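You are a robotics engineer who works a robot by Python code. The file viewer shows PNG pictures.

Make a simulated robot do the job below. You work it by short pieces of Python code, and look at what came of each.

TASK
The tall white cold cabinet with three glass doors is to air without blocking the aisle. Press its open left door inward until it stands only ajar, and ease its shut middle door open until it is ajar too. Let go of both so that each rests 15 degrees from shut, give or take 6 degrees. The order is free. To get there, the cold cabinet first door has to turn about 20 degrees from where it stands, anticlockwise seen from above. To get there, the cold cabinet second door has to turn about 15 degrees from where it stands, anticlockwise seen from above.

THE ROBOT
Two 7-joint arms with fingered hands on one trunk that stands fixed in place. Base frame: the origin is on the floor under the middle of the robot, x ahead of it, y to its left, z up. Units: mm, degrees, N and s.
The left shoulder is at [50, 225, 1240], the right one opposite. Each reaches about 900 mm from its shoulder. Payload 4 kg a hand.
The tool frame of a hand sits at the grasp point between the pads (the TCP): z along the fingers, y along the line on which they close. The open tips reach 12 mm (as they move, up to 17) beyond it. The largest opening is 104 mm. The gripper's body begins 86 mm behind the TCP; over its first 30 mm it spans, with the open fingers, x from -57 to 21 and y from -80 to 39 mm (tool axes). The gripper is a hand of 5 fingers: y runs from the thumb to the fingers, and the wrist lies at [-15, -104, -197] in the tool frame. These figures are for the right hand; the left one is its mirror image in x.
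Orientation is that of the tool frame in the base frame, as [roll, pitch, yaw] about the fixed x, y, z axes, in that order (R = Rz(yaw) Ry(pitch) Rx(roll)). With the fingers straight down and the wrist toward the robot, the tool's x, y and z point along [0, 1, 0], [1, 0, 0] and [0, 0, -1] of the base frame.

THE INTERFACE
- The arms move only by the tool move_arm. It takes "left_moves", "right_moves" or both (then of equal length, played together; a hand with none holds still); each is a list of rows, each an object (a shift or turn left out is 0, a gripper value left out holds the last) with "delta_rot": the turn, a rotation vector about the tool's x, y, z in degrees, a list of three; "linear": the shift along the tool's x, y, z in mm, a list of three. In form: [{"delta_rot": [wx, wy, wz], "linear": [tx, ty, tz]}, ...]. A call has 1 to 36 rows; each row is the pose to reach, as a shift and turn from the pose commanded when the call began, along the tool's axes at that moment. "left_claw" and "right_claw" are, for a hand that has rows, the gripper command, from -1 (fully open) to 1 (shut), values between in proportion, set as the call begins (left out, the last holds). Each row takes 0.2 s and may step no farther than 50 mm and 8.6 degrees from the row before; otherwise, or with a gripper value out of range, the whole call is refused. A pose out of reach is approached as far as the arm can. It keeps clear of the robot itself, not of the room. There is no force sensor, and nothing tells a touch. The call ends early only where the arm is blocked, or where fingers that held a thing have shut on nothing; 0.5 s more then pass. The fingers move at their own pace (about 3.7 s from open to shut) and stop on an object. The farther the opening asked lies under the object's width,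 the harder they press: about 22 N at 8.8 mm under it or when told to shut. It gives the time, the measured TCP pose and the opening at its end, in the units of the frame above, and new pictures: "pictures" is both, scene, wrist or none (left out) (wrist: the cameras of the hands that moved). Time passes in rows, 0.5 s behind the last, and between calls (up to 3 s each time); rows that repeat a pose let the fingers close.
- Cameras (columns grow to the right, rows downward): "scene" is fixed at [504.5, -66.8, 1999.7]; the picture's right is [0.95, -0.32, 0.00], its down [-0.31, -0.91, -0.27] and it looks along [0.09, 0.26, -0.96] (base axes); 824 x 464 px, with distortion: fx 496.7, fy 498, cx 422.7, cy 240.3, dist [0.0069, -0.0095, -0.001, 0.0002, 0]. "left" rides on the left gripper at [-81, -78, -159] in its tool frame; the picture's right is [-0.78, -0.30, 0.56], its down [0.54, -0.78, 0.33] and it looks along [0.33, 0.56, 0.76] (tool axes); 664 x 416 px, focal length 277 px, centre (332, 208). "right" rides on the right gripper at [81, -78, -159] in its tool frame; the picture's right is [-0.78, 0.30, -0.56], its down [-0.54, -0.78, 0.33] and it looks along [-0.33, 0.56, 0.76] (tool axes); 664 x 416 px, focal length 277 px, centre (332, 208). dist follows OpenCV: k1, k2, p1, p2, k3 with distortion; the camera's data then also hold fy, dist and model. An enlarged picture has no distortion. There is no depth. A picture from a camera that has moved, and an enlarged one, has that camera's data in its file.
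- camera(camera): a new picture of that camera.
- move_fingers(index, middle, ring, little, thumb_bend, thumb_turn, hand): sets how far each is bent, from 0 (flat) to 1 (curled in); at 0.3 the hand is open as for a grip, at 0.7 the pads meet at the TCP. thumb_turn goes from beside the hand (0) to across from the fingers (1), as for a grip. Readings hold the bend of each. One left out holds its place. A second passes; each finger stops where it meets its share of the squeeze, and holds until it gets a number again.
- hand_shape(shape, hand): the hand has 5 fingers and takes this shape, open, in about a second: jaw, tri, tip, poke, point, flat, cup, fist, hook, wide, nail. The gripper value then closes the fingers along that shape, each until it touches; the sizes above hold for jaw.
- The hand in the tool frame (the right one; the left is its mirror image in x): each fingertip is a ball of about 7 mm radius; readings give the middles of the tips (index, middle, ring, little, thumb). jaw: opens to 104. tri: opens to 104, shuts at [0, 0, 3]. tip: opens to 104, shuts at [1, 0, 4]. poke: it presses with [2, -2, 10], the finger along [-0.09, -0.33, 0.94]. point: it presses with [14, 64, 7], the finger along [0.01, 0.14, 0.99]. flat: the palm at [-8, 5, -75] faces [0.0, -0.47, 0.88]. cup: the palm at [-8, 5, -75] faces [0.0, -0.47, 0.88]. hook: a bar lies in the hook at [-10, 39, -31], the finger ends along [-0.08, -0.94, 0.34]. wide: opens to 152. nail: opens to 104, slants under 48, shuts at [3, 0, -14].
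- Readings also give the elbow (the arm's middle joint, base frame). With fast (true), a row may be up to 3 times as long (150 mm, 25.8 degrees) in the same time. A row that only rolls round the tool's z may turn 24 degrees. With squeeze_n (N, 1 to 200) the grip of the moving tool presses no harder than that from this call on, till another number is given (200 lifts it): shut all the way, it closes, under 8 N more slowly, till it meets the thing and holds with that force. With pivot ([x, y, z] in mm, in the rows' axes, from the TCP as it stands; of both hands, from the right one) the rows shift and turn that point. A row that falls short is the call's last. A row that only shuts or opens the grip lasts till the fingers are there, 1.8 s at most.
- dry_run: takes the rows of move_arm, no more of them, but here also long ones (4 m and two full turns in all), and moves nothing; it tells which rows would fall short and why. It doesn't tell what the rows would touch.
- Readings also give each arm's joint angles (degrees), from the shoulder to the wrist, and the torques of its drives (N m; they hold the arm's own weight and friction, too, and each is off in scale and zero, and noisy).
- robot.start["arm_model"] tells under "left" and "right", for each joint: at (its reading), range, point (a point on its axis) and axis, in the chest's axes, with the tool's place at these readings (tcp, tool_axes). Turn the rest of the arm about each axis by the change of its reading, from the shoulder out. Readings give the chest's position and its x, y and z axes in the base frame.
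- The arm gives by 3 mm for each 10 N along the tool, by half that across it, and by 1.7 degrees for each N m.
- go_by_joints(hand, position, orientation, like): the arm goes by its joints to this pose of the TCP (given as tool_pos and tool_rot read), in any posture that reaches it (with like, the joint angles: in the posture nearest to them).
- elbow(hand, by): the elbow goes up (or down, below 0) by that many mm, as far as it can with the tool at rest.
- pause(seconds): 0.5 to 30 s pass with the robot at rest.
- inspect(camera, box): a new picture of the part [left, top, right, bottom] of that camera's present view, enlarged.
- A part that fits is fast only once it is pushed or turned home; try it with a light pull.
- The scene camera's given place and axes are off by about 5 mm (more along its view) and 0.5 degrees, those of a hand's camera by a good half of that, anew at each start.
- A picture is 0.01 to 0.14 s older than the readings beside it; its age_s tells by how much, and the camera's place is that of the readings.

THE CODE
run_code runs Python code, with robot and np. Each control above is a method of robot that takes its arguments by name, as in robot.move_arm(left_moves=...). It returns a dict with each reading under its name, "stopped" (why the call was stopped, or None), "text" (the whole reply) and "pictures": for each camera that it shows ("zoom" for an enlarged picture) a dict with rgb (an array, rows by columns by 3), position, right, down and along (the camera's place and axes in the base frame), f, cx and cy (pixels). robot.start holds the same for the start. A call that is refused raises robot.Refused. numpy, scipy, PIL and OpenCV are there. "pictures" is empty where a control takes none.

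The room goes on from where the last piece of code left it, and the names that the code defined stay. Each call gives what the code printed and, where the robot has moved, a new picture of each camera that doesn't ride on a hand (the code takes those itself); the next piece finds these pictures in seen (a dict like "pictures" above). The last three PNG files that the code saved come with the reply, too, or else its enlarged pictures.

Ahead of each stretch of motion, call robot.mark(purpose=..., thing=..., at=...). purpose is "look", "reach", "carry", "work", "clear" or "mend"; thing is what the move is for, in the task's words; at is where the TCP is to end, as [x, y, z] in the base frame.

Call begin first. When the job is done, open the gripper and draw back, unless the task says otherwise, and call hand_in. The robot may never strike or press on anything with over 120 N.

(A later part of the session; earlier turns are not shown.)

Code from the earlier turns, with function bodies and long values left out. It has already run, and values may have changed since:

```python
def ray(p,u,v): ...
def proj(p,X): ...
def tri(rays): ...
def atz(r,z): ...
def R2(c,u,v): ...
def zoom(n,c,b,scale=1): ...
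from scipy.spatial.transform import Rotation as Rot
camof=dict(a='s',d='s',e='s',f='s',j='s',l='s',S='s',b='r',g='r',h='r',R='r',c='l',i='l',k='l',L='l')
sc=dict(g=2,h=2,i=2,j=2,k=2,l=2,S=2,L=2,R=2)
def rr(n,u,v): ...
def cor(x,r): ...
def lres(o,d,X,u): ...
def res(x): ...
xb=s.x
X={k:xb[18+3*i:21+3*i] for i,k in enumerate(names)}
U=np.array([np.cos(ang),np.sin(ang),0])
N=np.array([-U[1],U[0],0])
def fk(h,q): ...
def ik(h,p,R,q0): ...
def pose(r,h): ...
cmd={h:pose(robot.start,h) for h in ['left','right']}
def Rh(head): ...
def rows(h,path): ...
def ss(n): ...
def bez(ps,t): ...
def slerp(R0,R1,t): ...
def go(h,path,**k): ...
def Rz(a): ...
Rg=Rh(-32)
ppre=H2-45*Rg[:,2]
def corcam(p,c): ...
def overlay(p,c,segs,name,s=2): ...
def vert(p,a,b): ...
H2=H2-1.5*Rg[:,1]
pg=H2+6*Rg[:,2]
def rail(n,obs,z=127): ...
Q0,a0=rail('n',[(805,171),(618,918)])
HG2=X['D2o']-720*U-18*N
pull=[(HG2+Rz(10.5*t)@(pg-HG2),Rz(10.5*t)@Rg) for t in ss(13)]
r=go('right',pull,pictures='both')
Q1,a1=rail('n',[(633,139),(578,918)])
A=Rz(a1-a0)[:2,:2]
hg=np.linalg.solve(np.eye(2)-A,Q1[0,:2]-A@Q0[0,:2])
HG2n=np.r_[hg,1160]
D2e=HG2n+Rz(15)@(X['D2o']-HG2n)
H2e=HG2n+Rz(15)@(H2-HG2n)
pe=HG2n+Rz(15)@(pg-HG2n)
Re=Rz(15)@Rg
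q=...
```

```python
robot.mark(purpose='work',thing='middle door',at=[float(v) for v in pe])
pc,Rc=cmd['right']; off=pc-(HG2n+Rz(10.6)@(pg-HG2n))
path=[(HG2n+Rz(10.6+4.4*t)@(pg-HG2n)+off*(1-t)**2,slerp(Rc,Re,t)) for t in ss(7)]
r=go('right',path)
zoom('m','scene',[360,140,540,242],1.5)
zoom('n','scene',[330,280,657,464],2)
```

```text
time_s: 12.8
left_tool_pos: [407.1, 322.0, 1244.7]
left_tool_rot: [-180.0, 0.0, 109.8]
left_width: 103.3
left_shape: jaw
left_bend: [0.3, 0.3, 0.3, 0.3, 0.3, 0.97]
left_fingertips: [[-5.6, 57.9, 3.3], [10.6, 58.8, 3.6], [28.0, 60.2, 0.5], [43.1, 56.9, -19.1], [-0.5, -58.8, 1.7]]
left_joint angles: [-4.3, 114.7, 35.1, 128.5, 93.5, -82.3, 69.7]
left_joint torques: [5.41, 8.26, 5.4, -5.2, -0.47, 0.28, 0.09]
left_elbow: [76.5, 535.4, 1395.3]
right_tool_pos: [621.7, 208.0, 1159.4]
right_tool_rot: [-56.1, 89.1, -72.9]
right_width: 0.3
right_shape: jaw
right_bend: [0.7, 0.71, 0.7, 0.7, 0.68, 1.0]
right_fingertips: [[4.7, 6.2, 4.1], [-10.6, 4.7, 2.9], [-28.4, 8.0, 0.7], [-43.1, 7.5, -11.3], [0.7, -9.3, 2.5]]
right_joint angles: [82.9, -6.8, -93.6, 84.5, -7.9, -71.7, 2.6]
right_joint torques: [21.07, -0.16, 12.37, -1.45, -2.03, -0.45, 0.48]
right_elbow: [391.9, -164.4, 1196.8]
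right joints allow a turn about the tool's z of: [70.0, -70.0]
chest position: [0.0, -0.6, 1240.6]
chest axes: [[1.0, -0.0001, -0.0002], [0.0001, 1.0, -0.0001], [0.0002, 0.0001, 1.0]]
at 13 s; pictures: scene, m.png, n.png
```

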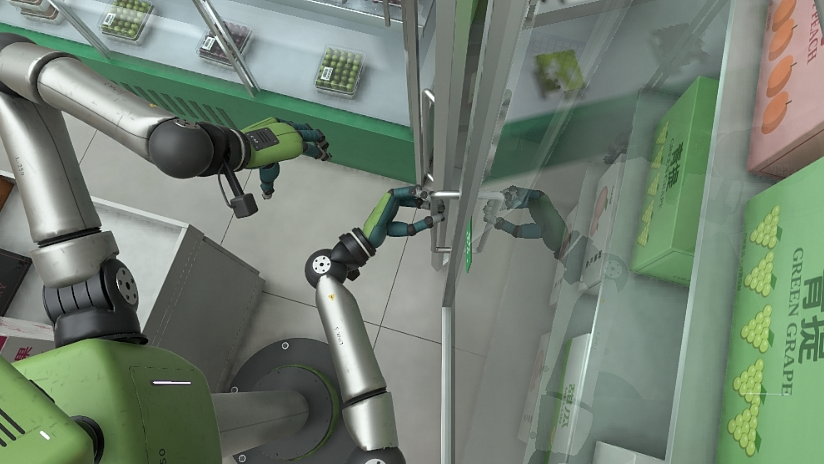

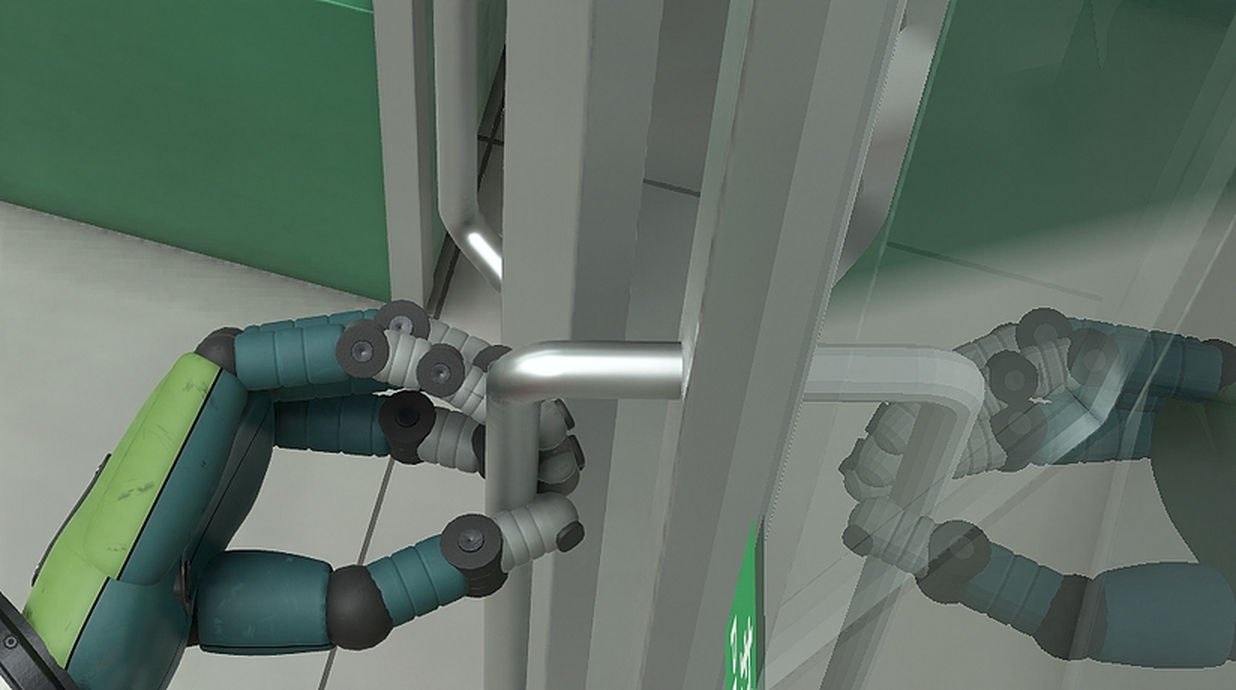

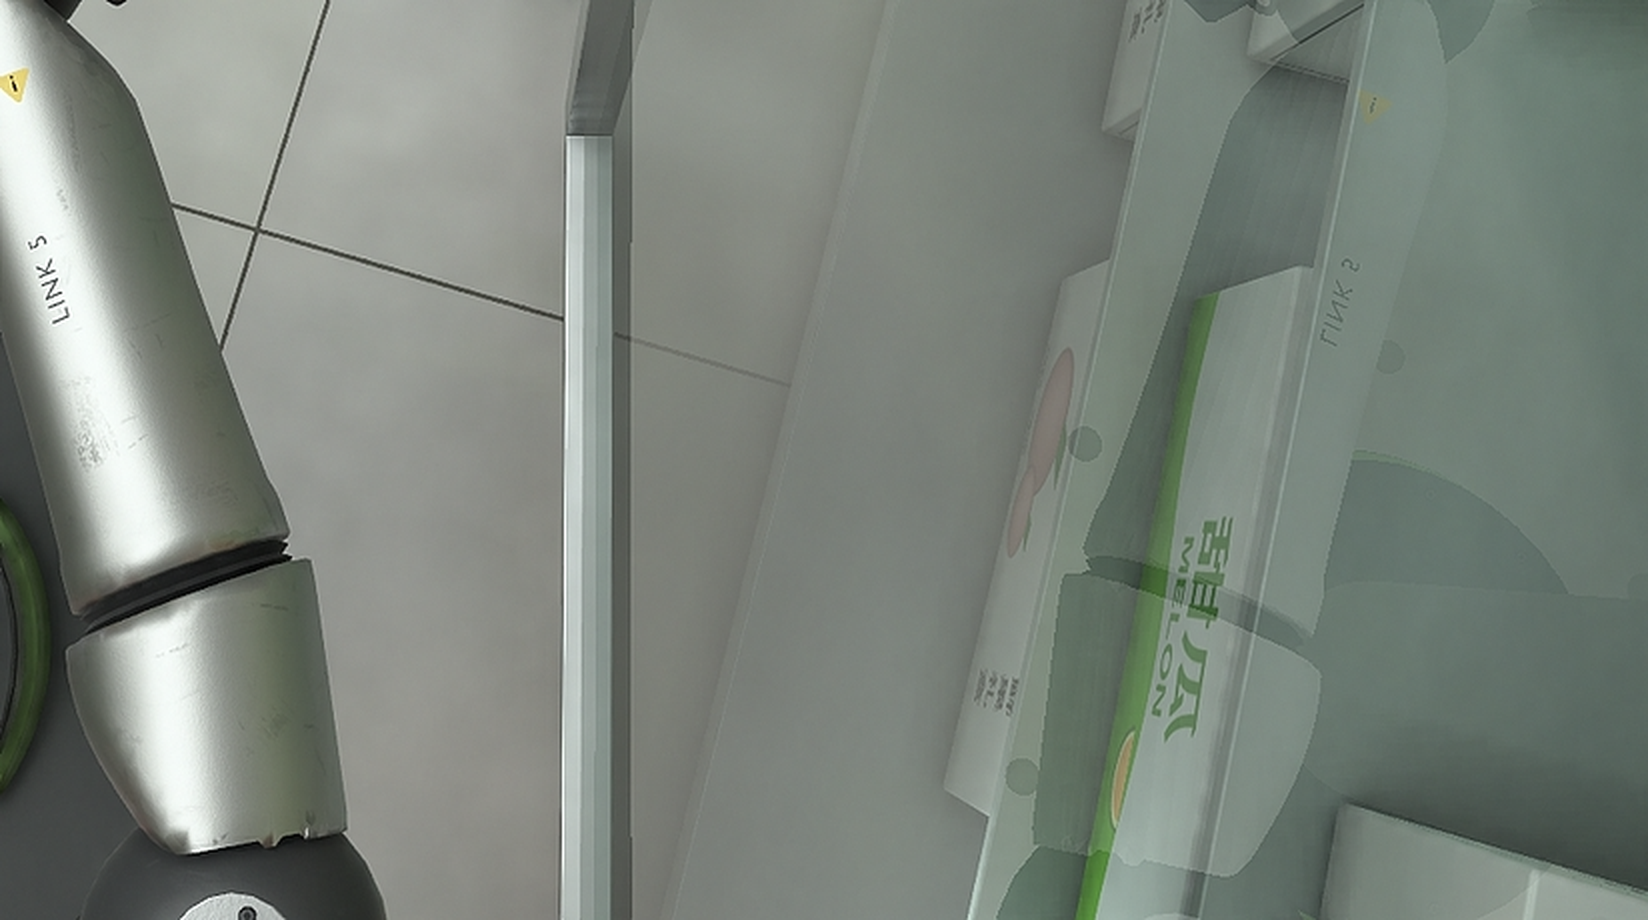

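```python
Q2,a2=rail('n',[(567,135),(561,918)]); print('door2',a2-a0)
assert abs(a2-a0-15)<1.5
pend=pe-125*Re[:,2]-35*Re[:,1]-[0,0,80]
robot.mark(purpose='clear',thing='middle door',at=[float(v) for v in pend])
r=robot.move_arm(right_moves=rows('right',[(pe,Re)]),right_claw=-0.2); print(r['stopped'],r['right_width'],r['right_fingertips'])
if r['right_width']>45:
    path=[(bez([pe,pe-60*Re[:,2],pe-100*Re[:,2]-10*Re[:,1]-[0,0,40],pend],t),Re) for t in ss(8)]
    r=go('right',path,right_claw=-1)
zoom('m','scene',[330,60,600,280],1.5)
zoom('n','scene',[330,280,657,464],2)
```

```text
door2 14.994779434013942
None 61.3 [[5.3, 37.3, 3.5], [-11.2, 37.5, 4.8], [-26.7, 38.4, 0.1], [-42.7, 40.7, -11.1], [0.3, -39.0, 3.3]]
time_s: 16.7
left_tool_pos: [406.8, 322.0, 1244.7]
left_tool_rot: [-180.0, 0.1, 109.9]
left_width: 103.3
left_shape: jaw
left_bend: [0.3, 0.3, 0.3, 0.3, 0.3, 0.97]
left_fingertips: [[-5.6, 57.9, 3.3], [10.6, 58.8, 3.6], [28.0, 60.2, 0.5], [43.1, 56.9, -19.1], [-0.5, -58.8, 1.7]]
left_joint angles: [-4.3, 114.7, 35.1, 128.5, 93.5, -82.3, 69.7]
left_joint torques: [5.65, 8.28, 5.28, -5.1, -0.46, 0.23, 0.07]
left_elbow: [76.5, 535.4, 1395.3]
right_tool_pos: [490.7, 211.8, 1079.7]
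right_tool_rot: [16.4, 89.9, -0.4]
right_width: 98.3
right_shape: jaw
right_bend: [0.3, 0.3, 0.3, 0.33, 0.34, 0.97]
right_fingertips: [[6.2, 58.0, 3.1], [-11.2, 59.5, 4.3], [-27.3, 59.5, -0.5], [-42.0, 53.6, -18.0], [0.2, -58.4, 1.9]]
right_joint angles: [60.0, -8.8, -92.5, 98.4, -28.7, -86.1, -6.4]
right_joint torques: [14.23, -4.94, 9.03, 1.6, -0.82, 0.09, 0.32]
right_elbow: [347.6, -151.2, 1066.0]
right joints allow a turn about the tool's z of: [60.0, -70.0]
chest position: [-0.3, -0.7, 1240.6]
chest axes: [[1.0, 0.0, 0.0], [0.0, 1.0, 0.0], [0.0, 0.0, 1.0]]
at 17 s; pictures: scene, m.png, n.png
```

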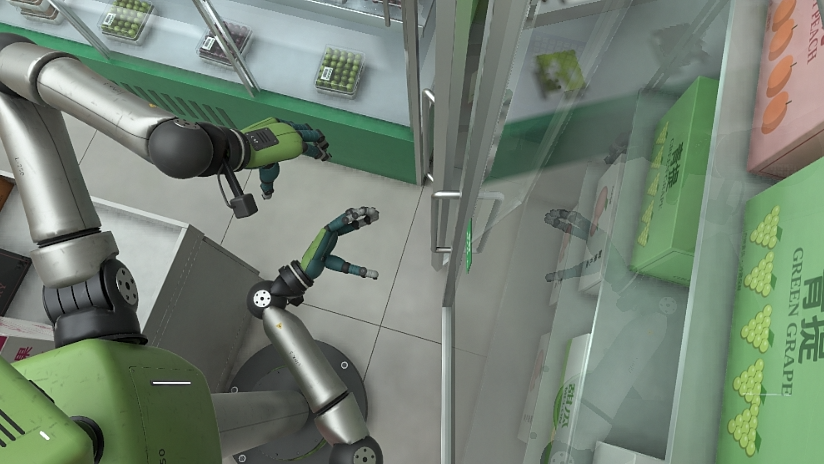

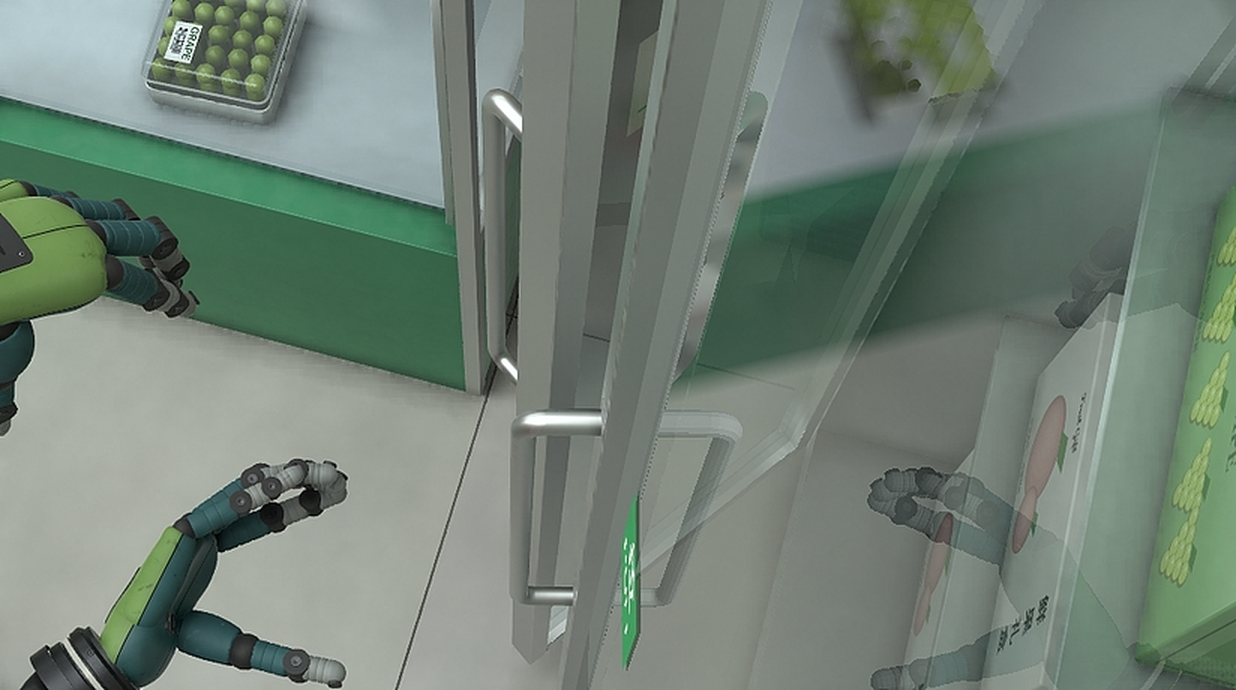

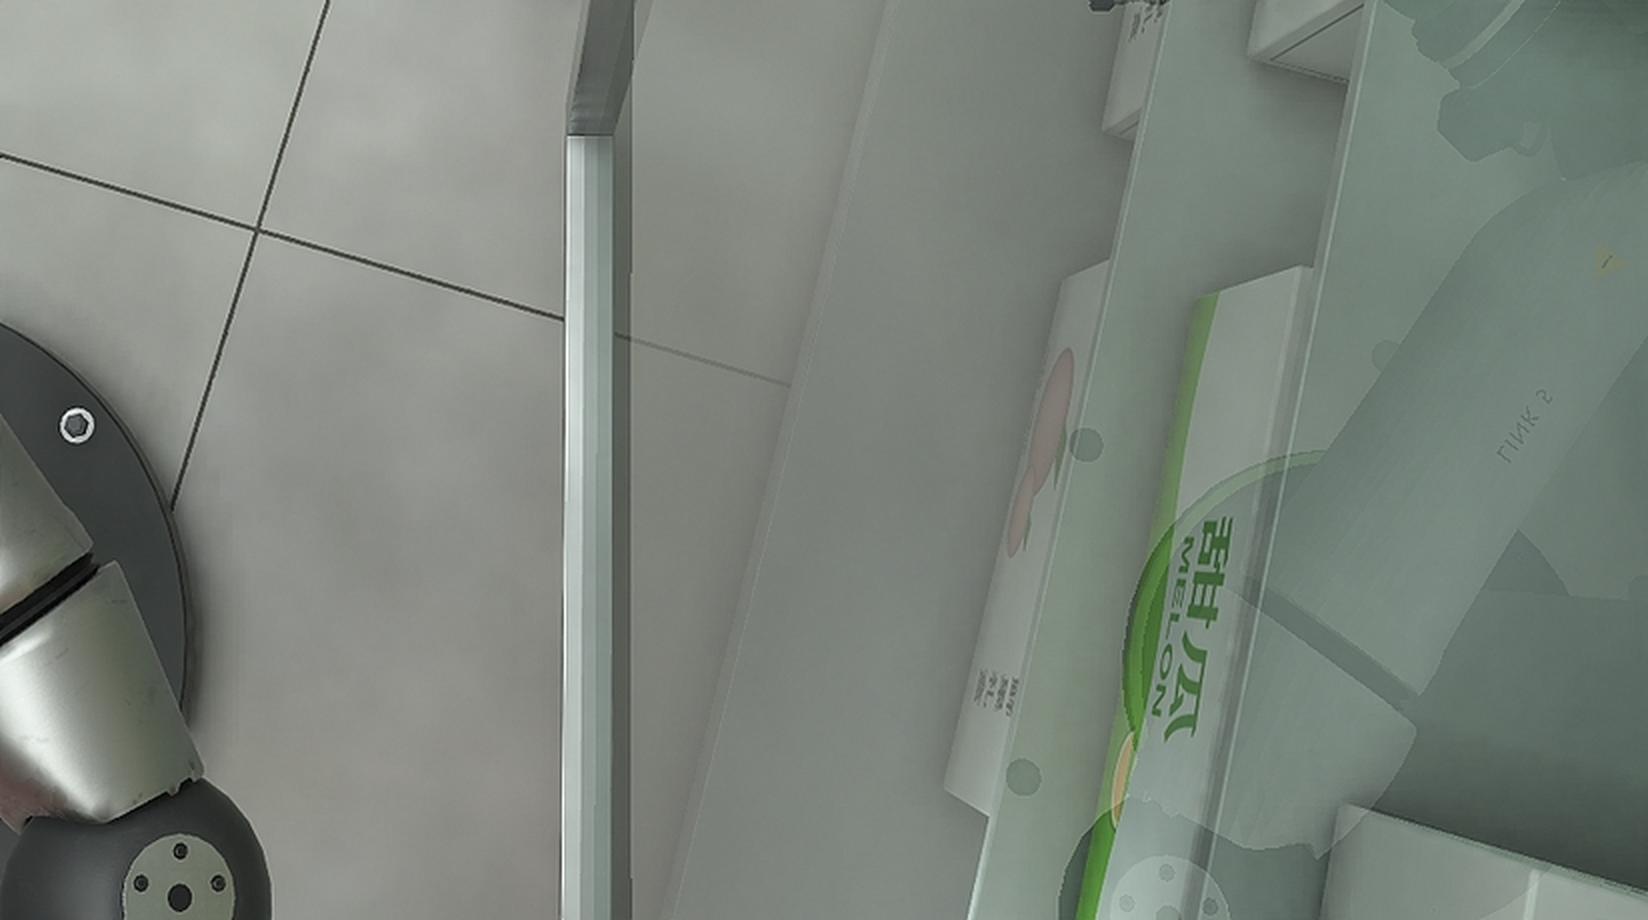

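```python
HG1=np.array([1090,523,1180.]); H1=np.array([659.6,399.1,1180.])
fa=np.array([0,.883,.47]); pn=np.array([0,-.47,.883])
def Rflat(head,pitch):
    a,b=np.radians([head,pitch]); f=np.array([np.cos(a)*np.cos(b),np.sin(a)*np.cos(b),-np.sin(b)]); n=np.array([np.sin(a),-np.cos(a),0])
    M=np.c_[np.cross(f,n),f,n]@np.c_[[1,0,0],fa,pn].T
    return Rot.from_matrix(M).as_matrix()
def plan(barT):
    Ra=Rflat(2,27); Rb=Rflat(6,27)
    pre=HG1+Rz(-4)@(H1-HG1)-Ra@barT
    p0,R0=cmd['left']
    pa=[(bez([p0,(p0+pre)/2+[-10,50,0],pre],t),slerp(R0,Ra,t)) for t in ss(17)]
    pb=[(HG1+Rz(-4+24*t)@(H1-HG1)-slerp(Ra,Rb,t)@barT,slerp(Ra,Rb,t)) for t in ss(18)]
    return pa,pb
barT=np.array([8,5,-75.])+85*fa+7*pn
pa,pb=plan(barT)
print(np.degrees(Rot.from_matrix(cmd['left'][1].T@pa[-1][1]).magnitude()))
q=np.array(r['left_joint angles'])
for p,R in pa[::2]+pb[2::3]:
    q,e=ik('left',p,R,q); J=fk('left',q)[2]; print(p.round(),q.round(),round(e,1),J[3].round(),J[5].round(),'tip',(p+R@[10,110,-18]).round(),'cam',(p+R@[-81,-78,-159]).round())
print(robot.dry_run(left_moves=rows('left',pa+pb))['text'])
```

```text
82.94282014746774
[ 408.  323. 1243.] [ -4. 114.  35. 128.  94. -82.  70.] 0.0 [  78.  540. 1391.] [ 304.  304. 1440.] tip [ 508.  371. 1261.] cam [ 362.  222. 1403.]
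[ 422.  333. 1241.] [ -4. 110.  34. 126.  93. -81.  70.] 0.0 [  77.  550. 1369.] [ 314.  329. 1437.] tip [ 519.  385. 1255.] cam [ 376.  247. 1409.]
[ 445.  348. 1237.] [ -5. 105.  33. 122.  92. -77.  71.] 0.0 [  77.  561. 1336.] [ 331.  370. 1428.] tip [ 539.  408. 1245.] cam [ 398.  288. 1416.]
[ 477.  362. 1232.] [ -7. 100.  32. 116.  94. -70.  72.] 0.0 [  77.  568. 1306.] [ 351.  415. 1409.] tip [ 566.  429. 1230.] cam [ 424.  338. 1418.]
[ 512.  371. 1226.] [-11.  97.  31. 111.  97. -60.  75.] 0.0 [  78.  571. 1289.] [ 373.  453. 1381.] tip [ 596.  444. 1212.] cam [ 451.  386. 1410.]
[ 547.  374. 1221.] [-17.  97.  30. 107. 102. -48.  78.] 0.0 [  83.  571. 1286.] [ 394.  477. 1348.] tip [ 626.  449. 1194.] cam [ 475.  425. 1394.]
[ 579.  372. 1216.] [-24.  99.  30. 103. 110. -35.  80.] 0.0 [  94.  569. 1293.] [ 414.  486. 1315.] tip [ 654.  446. 1178.] cam [ 495.  451. 1374.]
[ 601.  368. 1213.] [-31. 102.  32. 101. 117. -25.  80.] 0.0 [ 107.  566. 1299.] [ 428.  487. 1291.] tip [ 674.  440. 1167.] cam [ 510.  463. 1356.]
[ 610.  366. 1212.] [-34. 102.  33. 101. 120. -22.  80.] 0.0 [ 113.  565. 1301.] [ 434.  485. 1282.] tip [ 682.  436. 1163.] cam [ 515.  467. 1349.]
[ 613.  353. 1212.] [-33. 105.  31. 102. 118. -19.  84.] 0.0 [ 120.  561. 1312.] [ 437.  471. 1282.] tip [ 685.  423. 1163.] cam [ 518.  453. 1349.]
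[ 623.  319. 1212.] [-31. 114.  23. 104. 116. -10.  94.] 0.1 [ 142.  543. 1357.] [ 446.  434. 1282.] tip [ 694.  390. 1163.] cam [ 527.  417. 1349.]
[ 641.  276. 1212.] [-41. 116.  36. 106.  79. -13. 132.] 0.3 [ 172.  534. 1352.] [ 461.  389. 1283.] tip [ 710.  348. 1163.] cam [ 543.  373. 1349.]
[ 662.  235. 1212.] [-52. 120.  48. 105.  62. -18. 150.] 0.1 [ 208.  520. 1345.] [ 481.  345. 1282.] tip [ 731.  309. 1163.] cam [ 563.  330. 1349.]
[ 682.  205. 1212.] [-57. 125.  54. 102.  55. -21. 158.] 0.0 [ 236.  504. 1344.] [ 499.  312. 1282.] tip [ 749.  280. 1163.] cam [ 581.  299. 1349.]
[ 690.  193. 1212.] [-59. 127.  55. 101.  54. -22. 161.] 0.0 [ 247.  496. 1345.] [ 506.  300. 1282.] tip [ 757.  268. 1163.] cam [ 588.  287. 1349.]
every row is in reach
left fingertips at the last pose, as now bent (base frame): [[737.0, 223.0, 1194.0], [731.0, 222.0, 1178.0], [722.0, 225.0, 1163.0], [703.0, 238.0, 1155.0], [648.0, 159.0, 1235.0]]
at 17 s; pictures: scene
```

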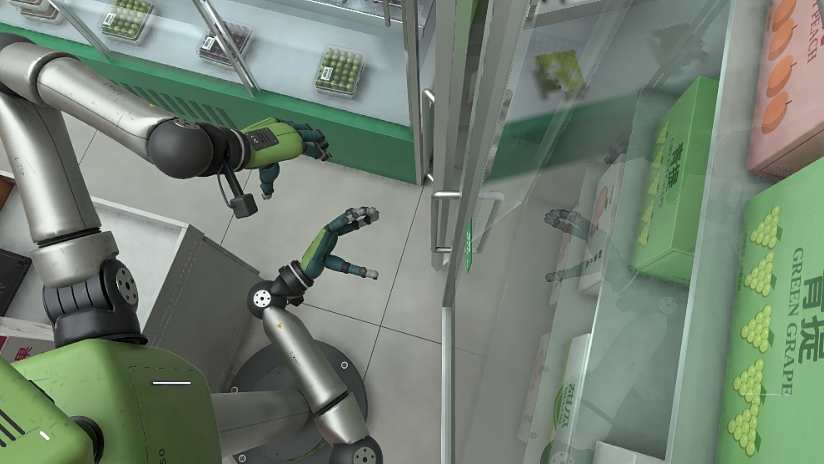

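```python
robot.mark(purpose='reach',thing='handle of the left door',at=[float(v) for v in pa[-1][0]])
r=robot.hand_shape(shape='flat',hand='left'); print(r['text'])
T=np.array(r['left_fingertips'])-[8,5,-75]
print(np.c_[T[:,0],T@fa,T@pn])
zoom('m','scene',[190,80,420,230],1.5)
w=robot.camera(camera='left')['pictures']['left']; overlay(w,'l',[vert(H1,900,1250),vert(H2e,900,1250)],'w.png')
```

```text
time_s: 17.6
left_tool_pos: [406.8, 322.0, 1244.8]
left_tool_rot: [-180.0, 0.0, 109.9]
left_width: 0.0
left_shape: flat
left_bend: [0.02, 0.02, 0.03, 0.06, 0.33, 0.13]
left_fingertips: [[-11.8, 91.3, -20.8], [11.1, 103.8, -17.4], [32.3, 94.1, -19.8], [52.8, 71.0, -31.3], [-49.3, 50.9, -43.7]]
left_joint angles: [-4.3, 114.8, 35.1, 128.4, 93.5, -82.3, 69.7]
left_joint torques: [6.37, 7.79, 5.35, -5.05, -0.6, 0.26, 0.1]
left_elbow: [78.4, 538.2, 1394.8]
right_tool_pos: [490.6, 211.8, 1079.8]
right_tool_rot: [16.4, 89.9, -0.4]
right_width: 98.3
right_shape: jaw
right_bend: [0.3, 0.3, 0.3, 0.33, 0.34, 0.97]
right_fingertips: [[6.2, 58.0, 3.1], [-11.2, 59.5, 4.3], [-27.3, 59.5, -0.5], [-42.0, 53.6, -18.0], [0.2, -58.4, 1.9]]
right_joint angles: [60.1, -8.8, -92.5, 98.4, -28.6, -86.1, -6.4]
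right_joint torques: [14.3, -4.7, 9.6, 1.47, -0.88, 0.08, 0.38]
right_elbow: [347.6, -151.2, 1066.0]
chest position: [-0.3, -0.7, 1240.6]
chest axes: [[1.0, 0.0, 0.0], [0.0, 1.0, 0.0], [0.0, 0.0, 1.0]]
[[-19.8  101.68   7.3 ]
 [  3.1  114.31   4.42]
 [ 24.3  104.62   6.86]
 [ 44.8   78.82   7.57]
 [-57.3   55.24   6.06]]
at 18 s; pictures: scene, m.png, w.png
```

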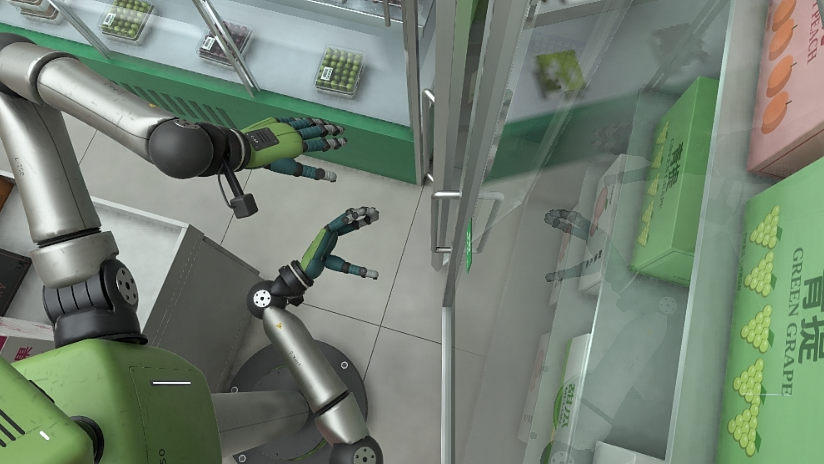

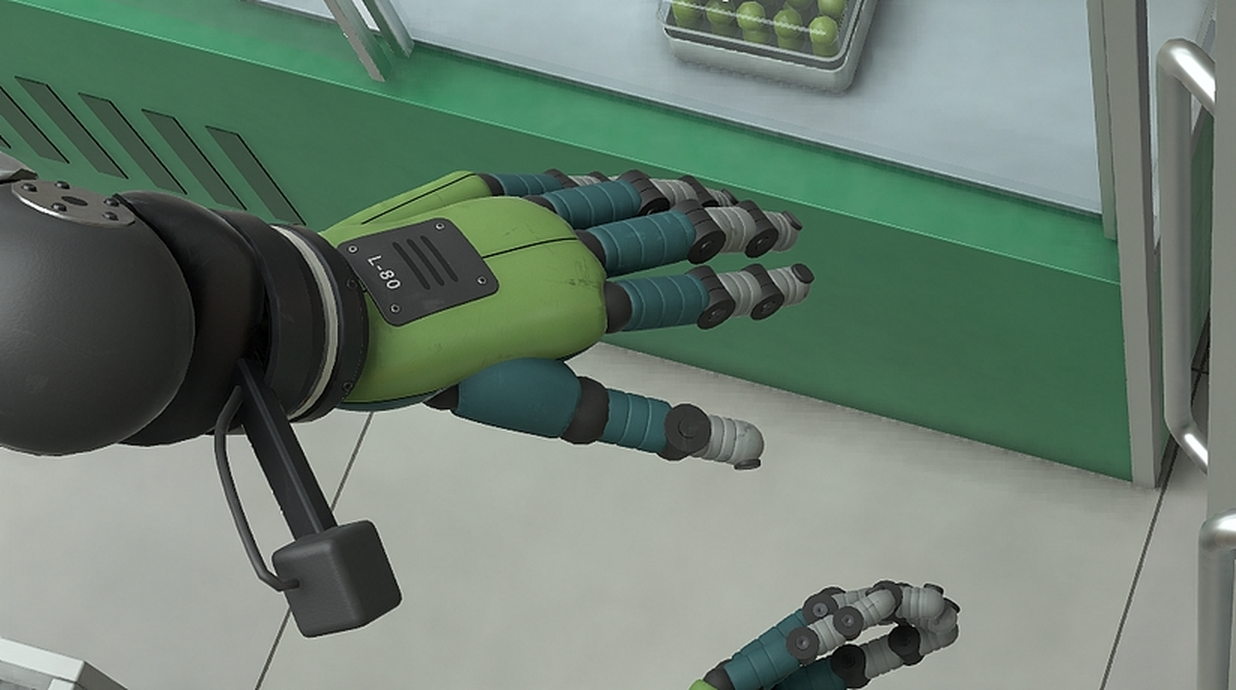

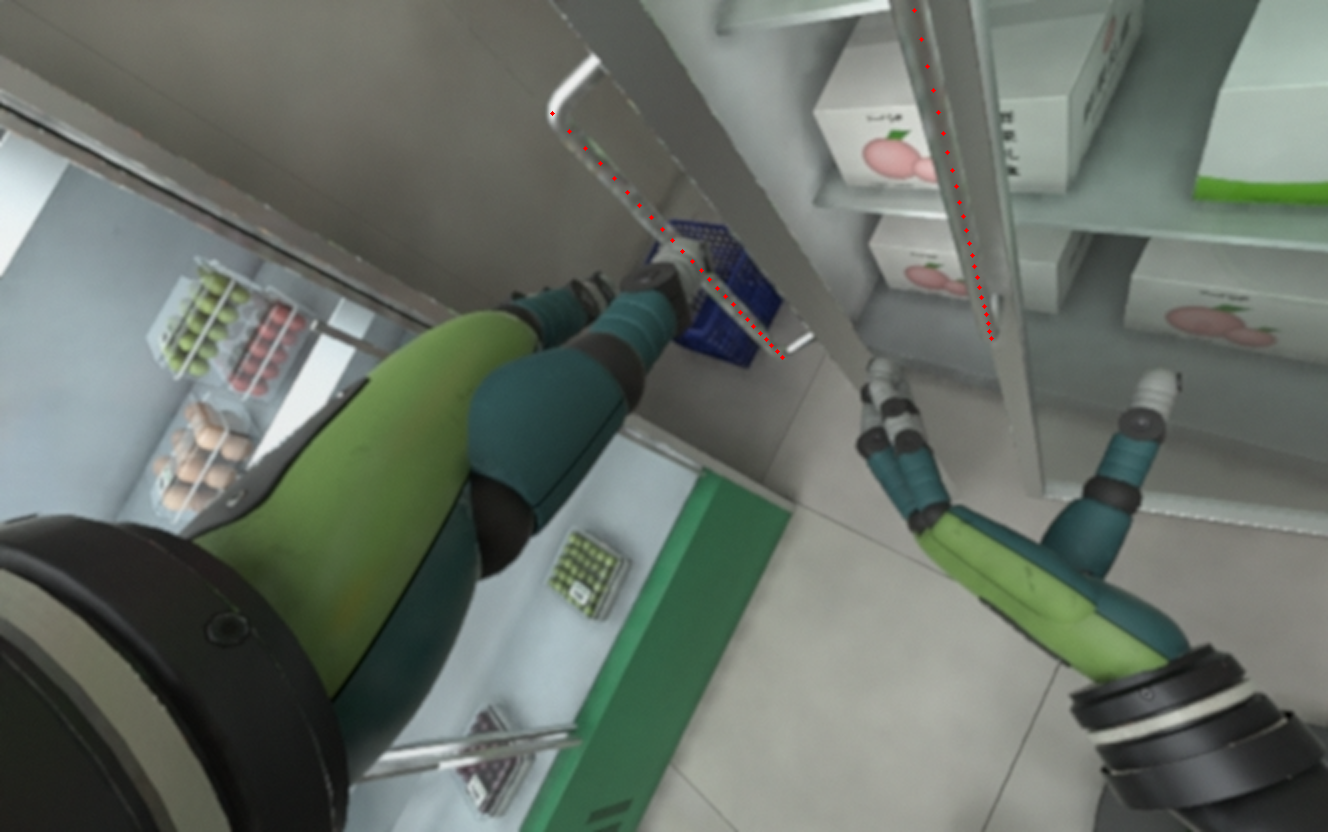

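```python
HG1[2]=H1[2]=1170
barT=np.array([8,5,-75.])+73*fa+20*pn
Ra=Rflat(11,27); Rb=Rflat(5,27)
pre=HG1+Rz(-3)@(H1-HG1)-Ra@barT
p0,R0=cmd['left']
pa=[(bez([p0,(p0+pre)/2+[0,60,0],pre],t),slerp(R0,Ra,t)) for t in ss(16)]
tipsL=np.array(r['left_fingertips'])
print([round(float(np.linalg.norm(((tipsL@R.T+p)-H1)[:,:2],axis=1).min())) for p,R in pa])
robot.mark(purpose='reach',thing='handle of the left door',at=[float(v) for v in pre])
r=go('left',pa,pictures='both')
overlay(r['pictures']['left'],'l',[vert(H1,900,1250),vert(H2e,900,1250)],'w.png')
zoom('m','scene',[260,0,490,130],1.5)
```

```text
[160, 153, 143, 130, 118, 102, 87, 74, 64, 57, 49, 44, 40, 39, 38, 38]
time_s: 21.3
left_tool_pos: [630.7, 367.2, 1196.8]
left_tool_rot: [-118.2, 63.0, -169.2]
left_width: 0.0
left_shape: flat
left_bend: [0.01, 0.0, 0.0, 0.02, 0.7, 0.0]
left_fingertips: [[-11.2, 93.5, -22.2], [11.4, 105.9, -19.3], [32.9, 98.2, -24.4], [54.9, 73.8, -32.7], [-39.7, 56.3, -47.3]]
left_joint angles: [-33.4, 107.8, 26.5, 103.2, 86.6, -13.8, 119.6]
left_joint torques: [9.2, 9.14, 8.07, -2.18, -0.16, 0.8, -0.02]
left_elbow: [128.5, 553.8, 1325.4]
right_tool_pos: [490.5, 211.8, 1079.8]
right_tool_rot: [16.4, 89.9, -0.4]
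right_width: 98.3
right_shape: jaw
right_bend: [0.3, 0.3, 0.3, 0.31, 0.34, 0.97]
right_fingertips: [[6.2, 58.0, 3.1], [-11.2, 59.5, 4.3], [-27.3, 59.5, -0.5], [-43.1, 56.3, -19.2], [0.2, -58.4, 1.9]]
right_joint angles: [60.1, -8.8, -92.5, 98.4, -28.6, -86.1, -6.4]
right_joint torques: [13.4, -4.76, 8.55, 1.48, -0.95, 0.17, 0.31]
right_elbow: [347.6, -151.2, 1066.0]
left joints allow a turn about the tool's z of: [10.0, -110.0]
chest position: [-0.3, -0.7, 1240.6]
chest axes: [[1.0, 0.0, 0.0], [0.0, 1.0, 0.0], [0.0, 0.0, 1.0]]
at 21 s; pictures: scene, w.png, m.png
```

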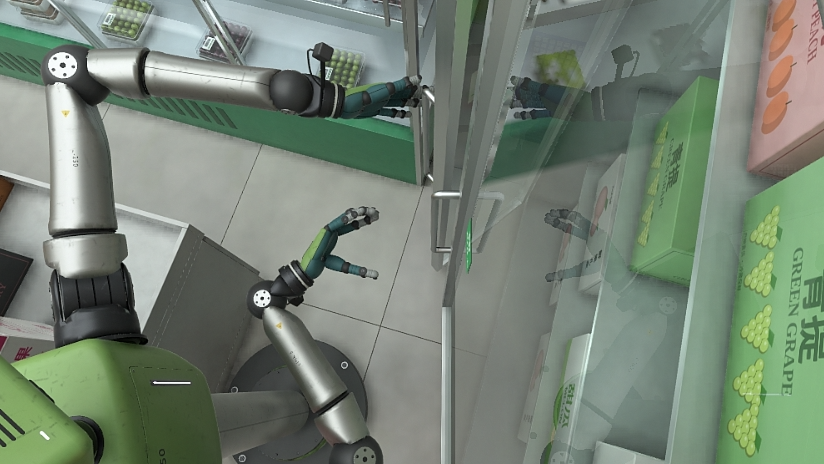

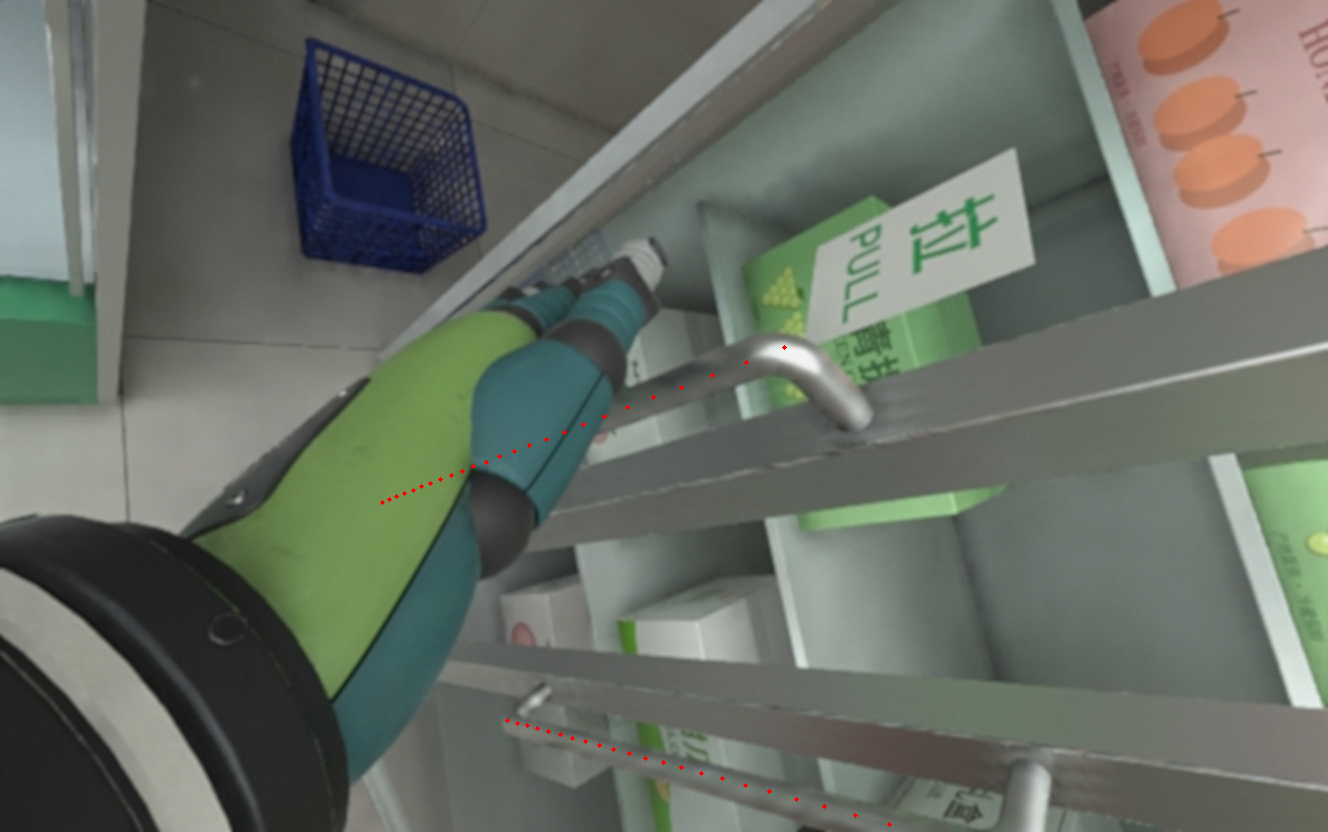

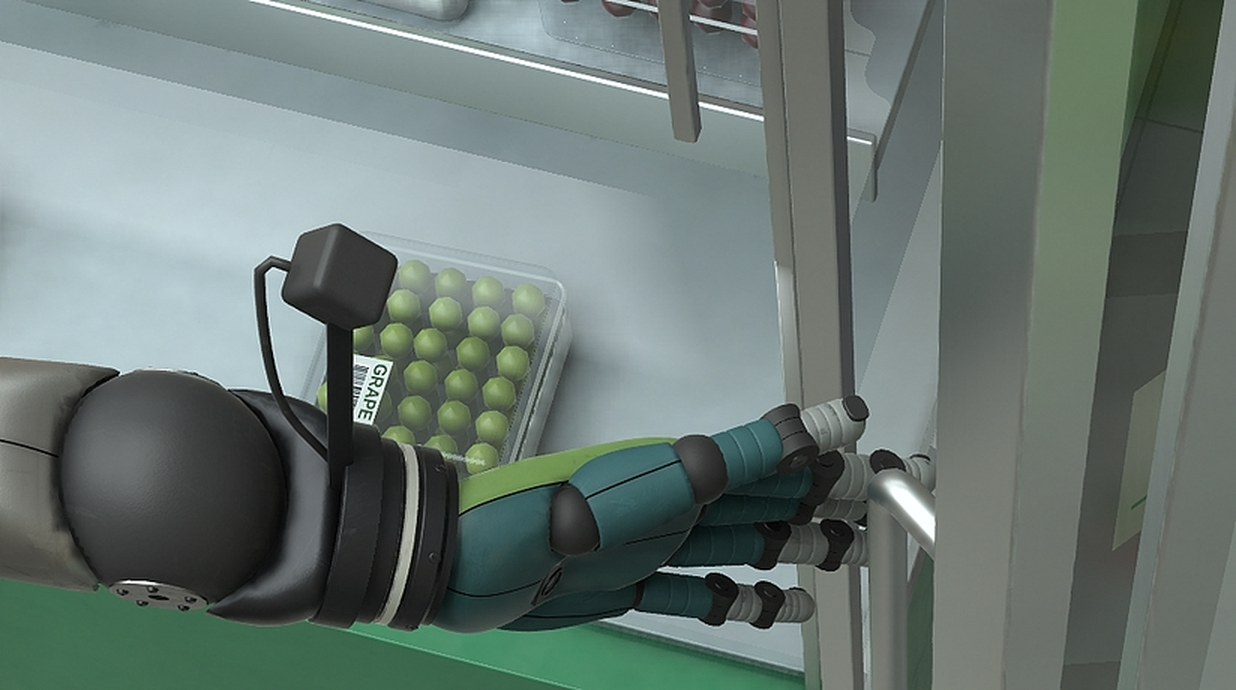

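```python
pb=[(HG1+Rz(-3+23.3*t)@(H1-HG1)-slerp(Ra,Rb,t)@barT,slerp(Ra,Rb,t)) for t in ss(20)]
d=robot.dry_run(left_moves=rows('left',pb))['text']; print(d)
assert 'every row is in reach' in d
robot.mark(purpose='work',thing='left door',at=[float(v) for v in pb[-1][0]])
r=go('left',pb,pictures='both')
H1e=HG1+Rz(20)@(H1-HG1)
overlay(r['pictures']['left'],'l',[vert(H1e,900,1250),vert(H2e,900,1250)],'w.png')
zoom('m','scene',[350,90,600,232],1.5)
zoom('n','scene',[380,160,640,307],2)
```

```text
every row is in reach
left fingertips at the last pose, as now bent (base frame): [[764.0, 274.0, 1174.0], [765.0, 278.0, 1149.0], [746.0, 277.0, 1133.0], [713.0, 271.0, 1126.0], [738.0, 278.0, 1220.0]]
time_s: 25.7
left_tool_pos: [700.5, 207.2, 1197.4]
left_tool_rot: [-117.8, 63.1, -174.6]
left_width: 0.0
left_shape: flat
left_bend: [0.01, 0.0, 0.0, 0.0, 0.32, 0.0]
left_fingertips: [[-10.7, 93.9, -20.9], [11.4, 105.9, -19.3], [32.9, 98.2, -24.4], [54.4, 75.7, -36.1], [-42.3, 55.6, -46.4]]
left_joint angles: [-59.0, 127.5, 51.5, 97.9, 53.6, -16.6, 160.4]
left_joint torques: [13.89, 3.45, 7.67, -2.56, -0.26, 0.42, -0.07]
left_elbow: [249.9, 494.0, 1343.9]
right_tool_pos: [490.5, 211.8, 1079.8]
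right_tool_rot: [16.4, 89.9, -0.4]
right_width: 98.3
right_shape: jaw
right_bend: [0.3, 0.3, 0.3, 0.31, 0.34, 0.97]
right_fingertips: [[6.2, 58.0, 3.1], [-11.2, 59.5, 4.3], [-27.3, 59.5, -0.5], [-43.1, 56.3, -19.2], [0.2, -58.4, 1.9]]
right_joint angles: [60.0, -8.8, -92.5, 98.4, -28.6, -86.1, -6.4]
right_joint torques: [14.19, -4.1, 9.07, 1.66, -0.89, 0.14, 0.35]
right_elbow: [347.6, -151.2, 1066.0]
left joints allow a turn about the tool's z of: [10.0, 0.0]
chest position: [-0.3, -0.7, 1240.6]
chest axes: [[1.0, 0.0, 0.0], [0.0, 1.0, 0.0], [0.0, 0.0, 1.0]]
at 26 s; pictures: scene, w.png, m.png, n.png
```

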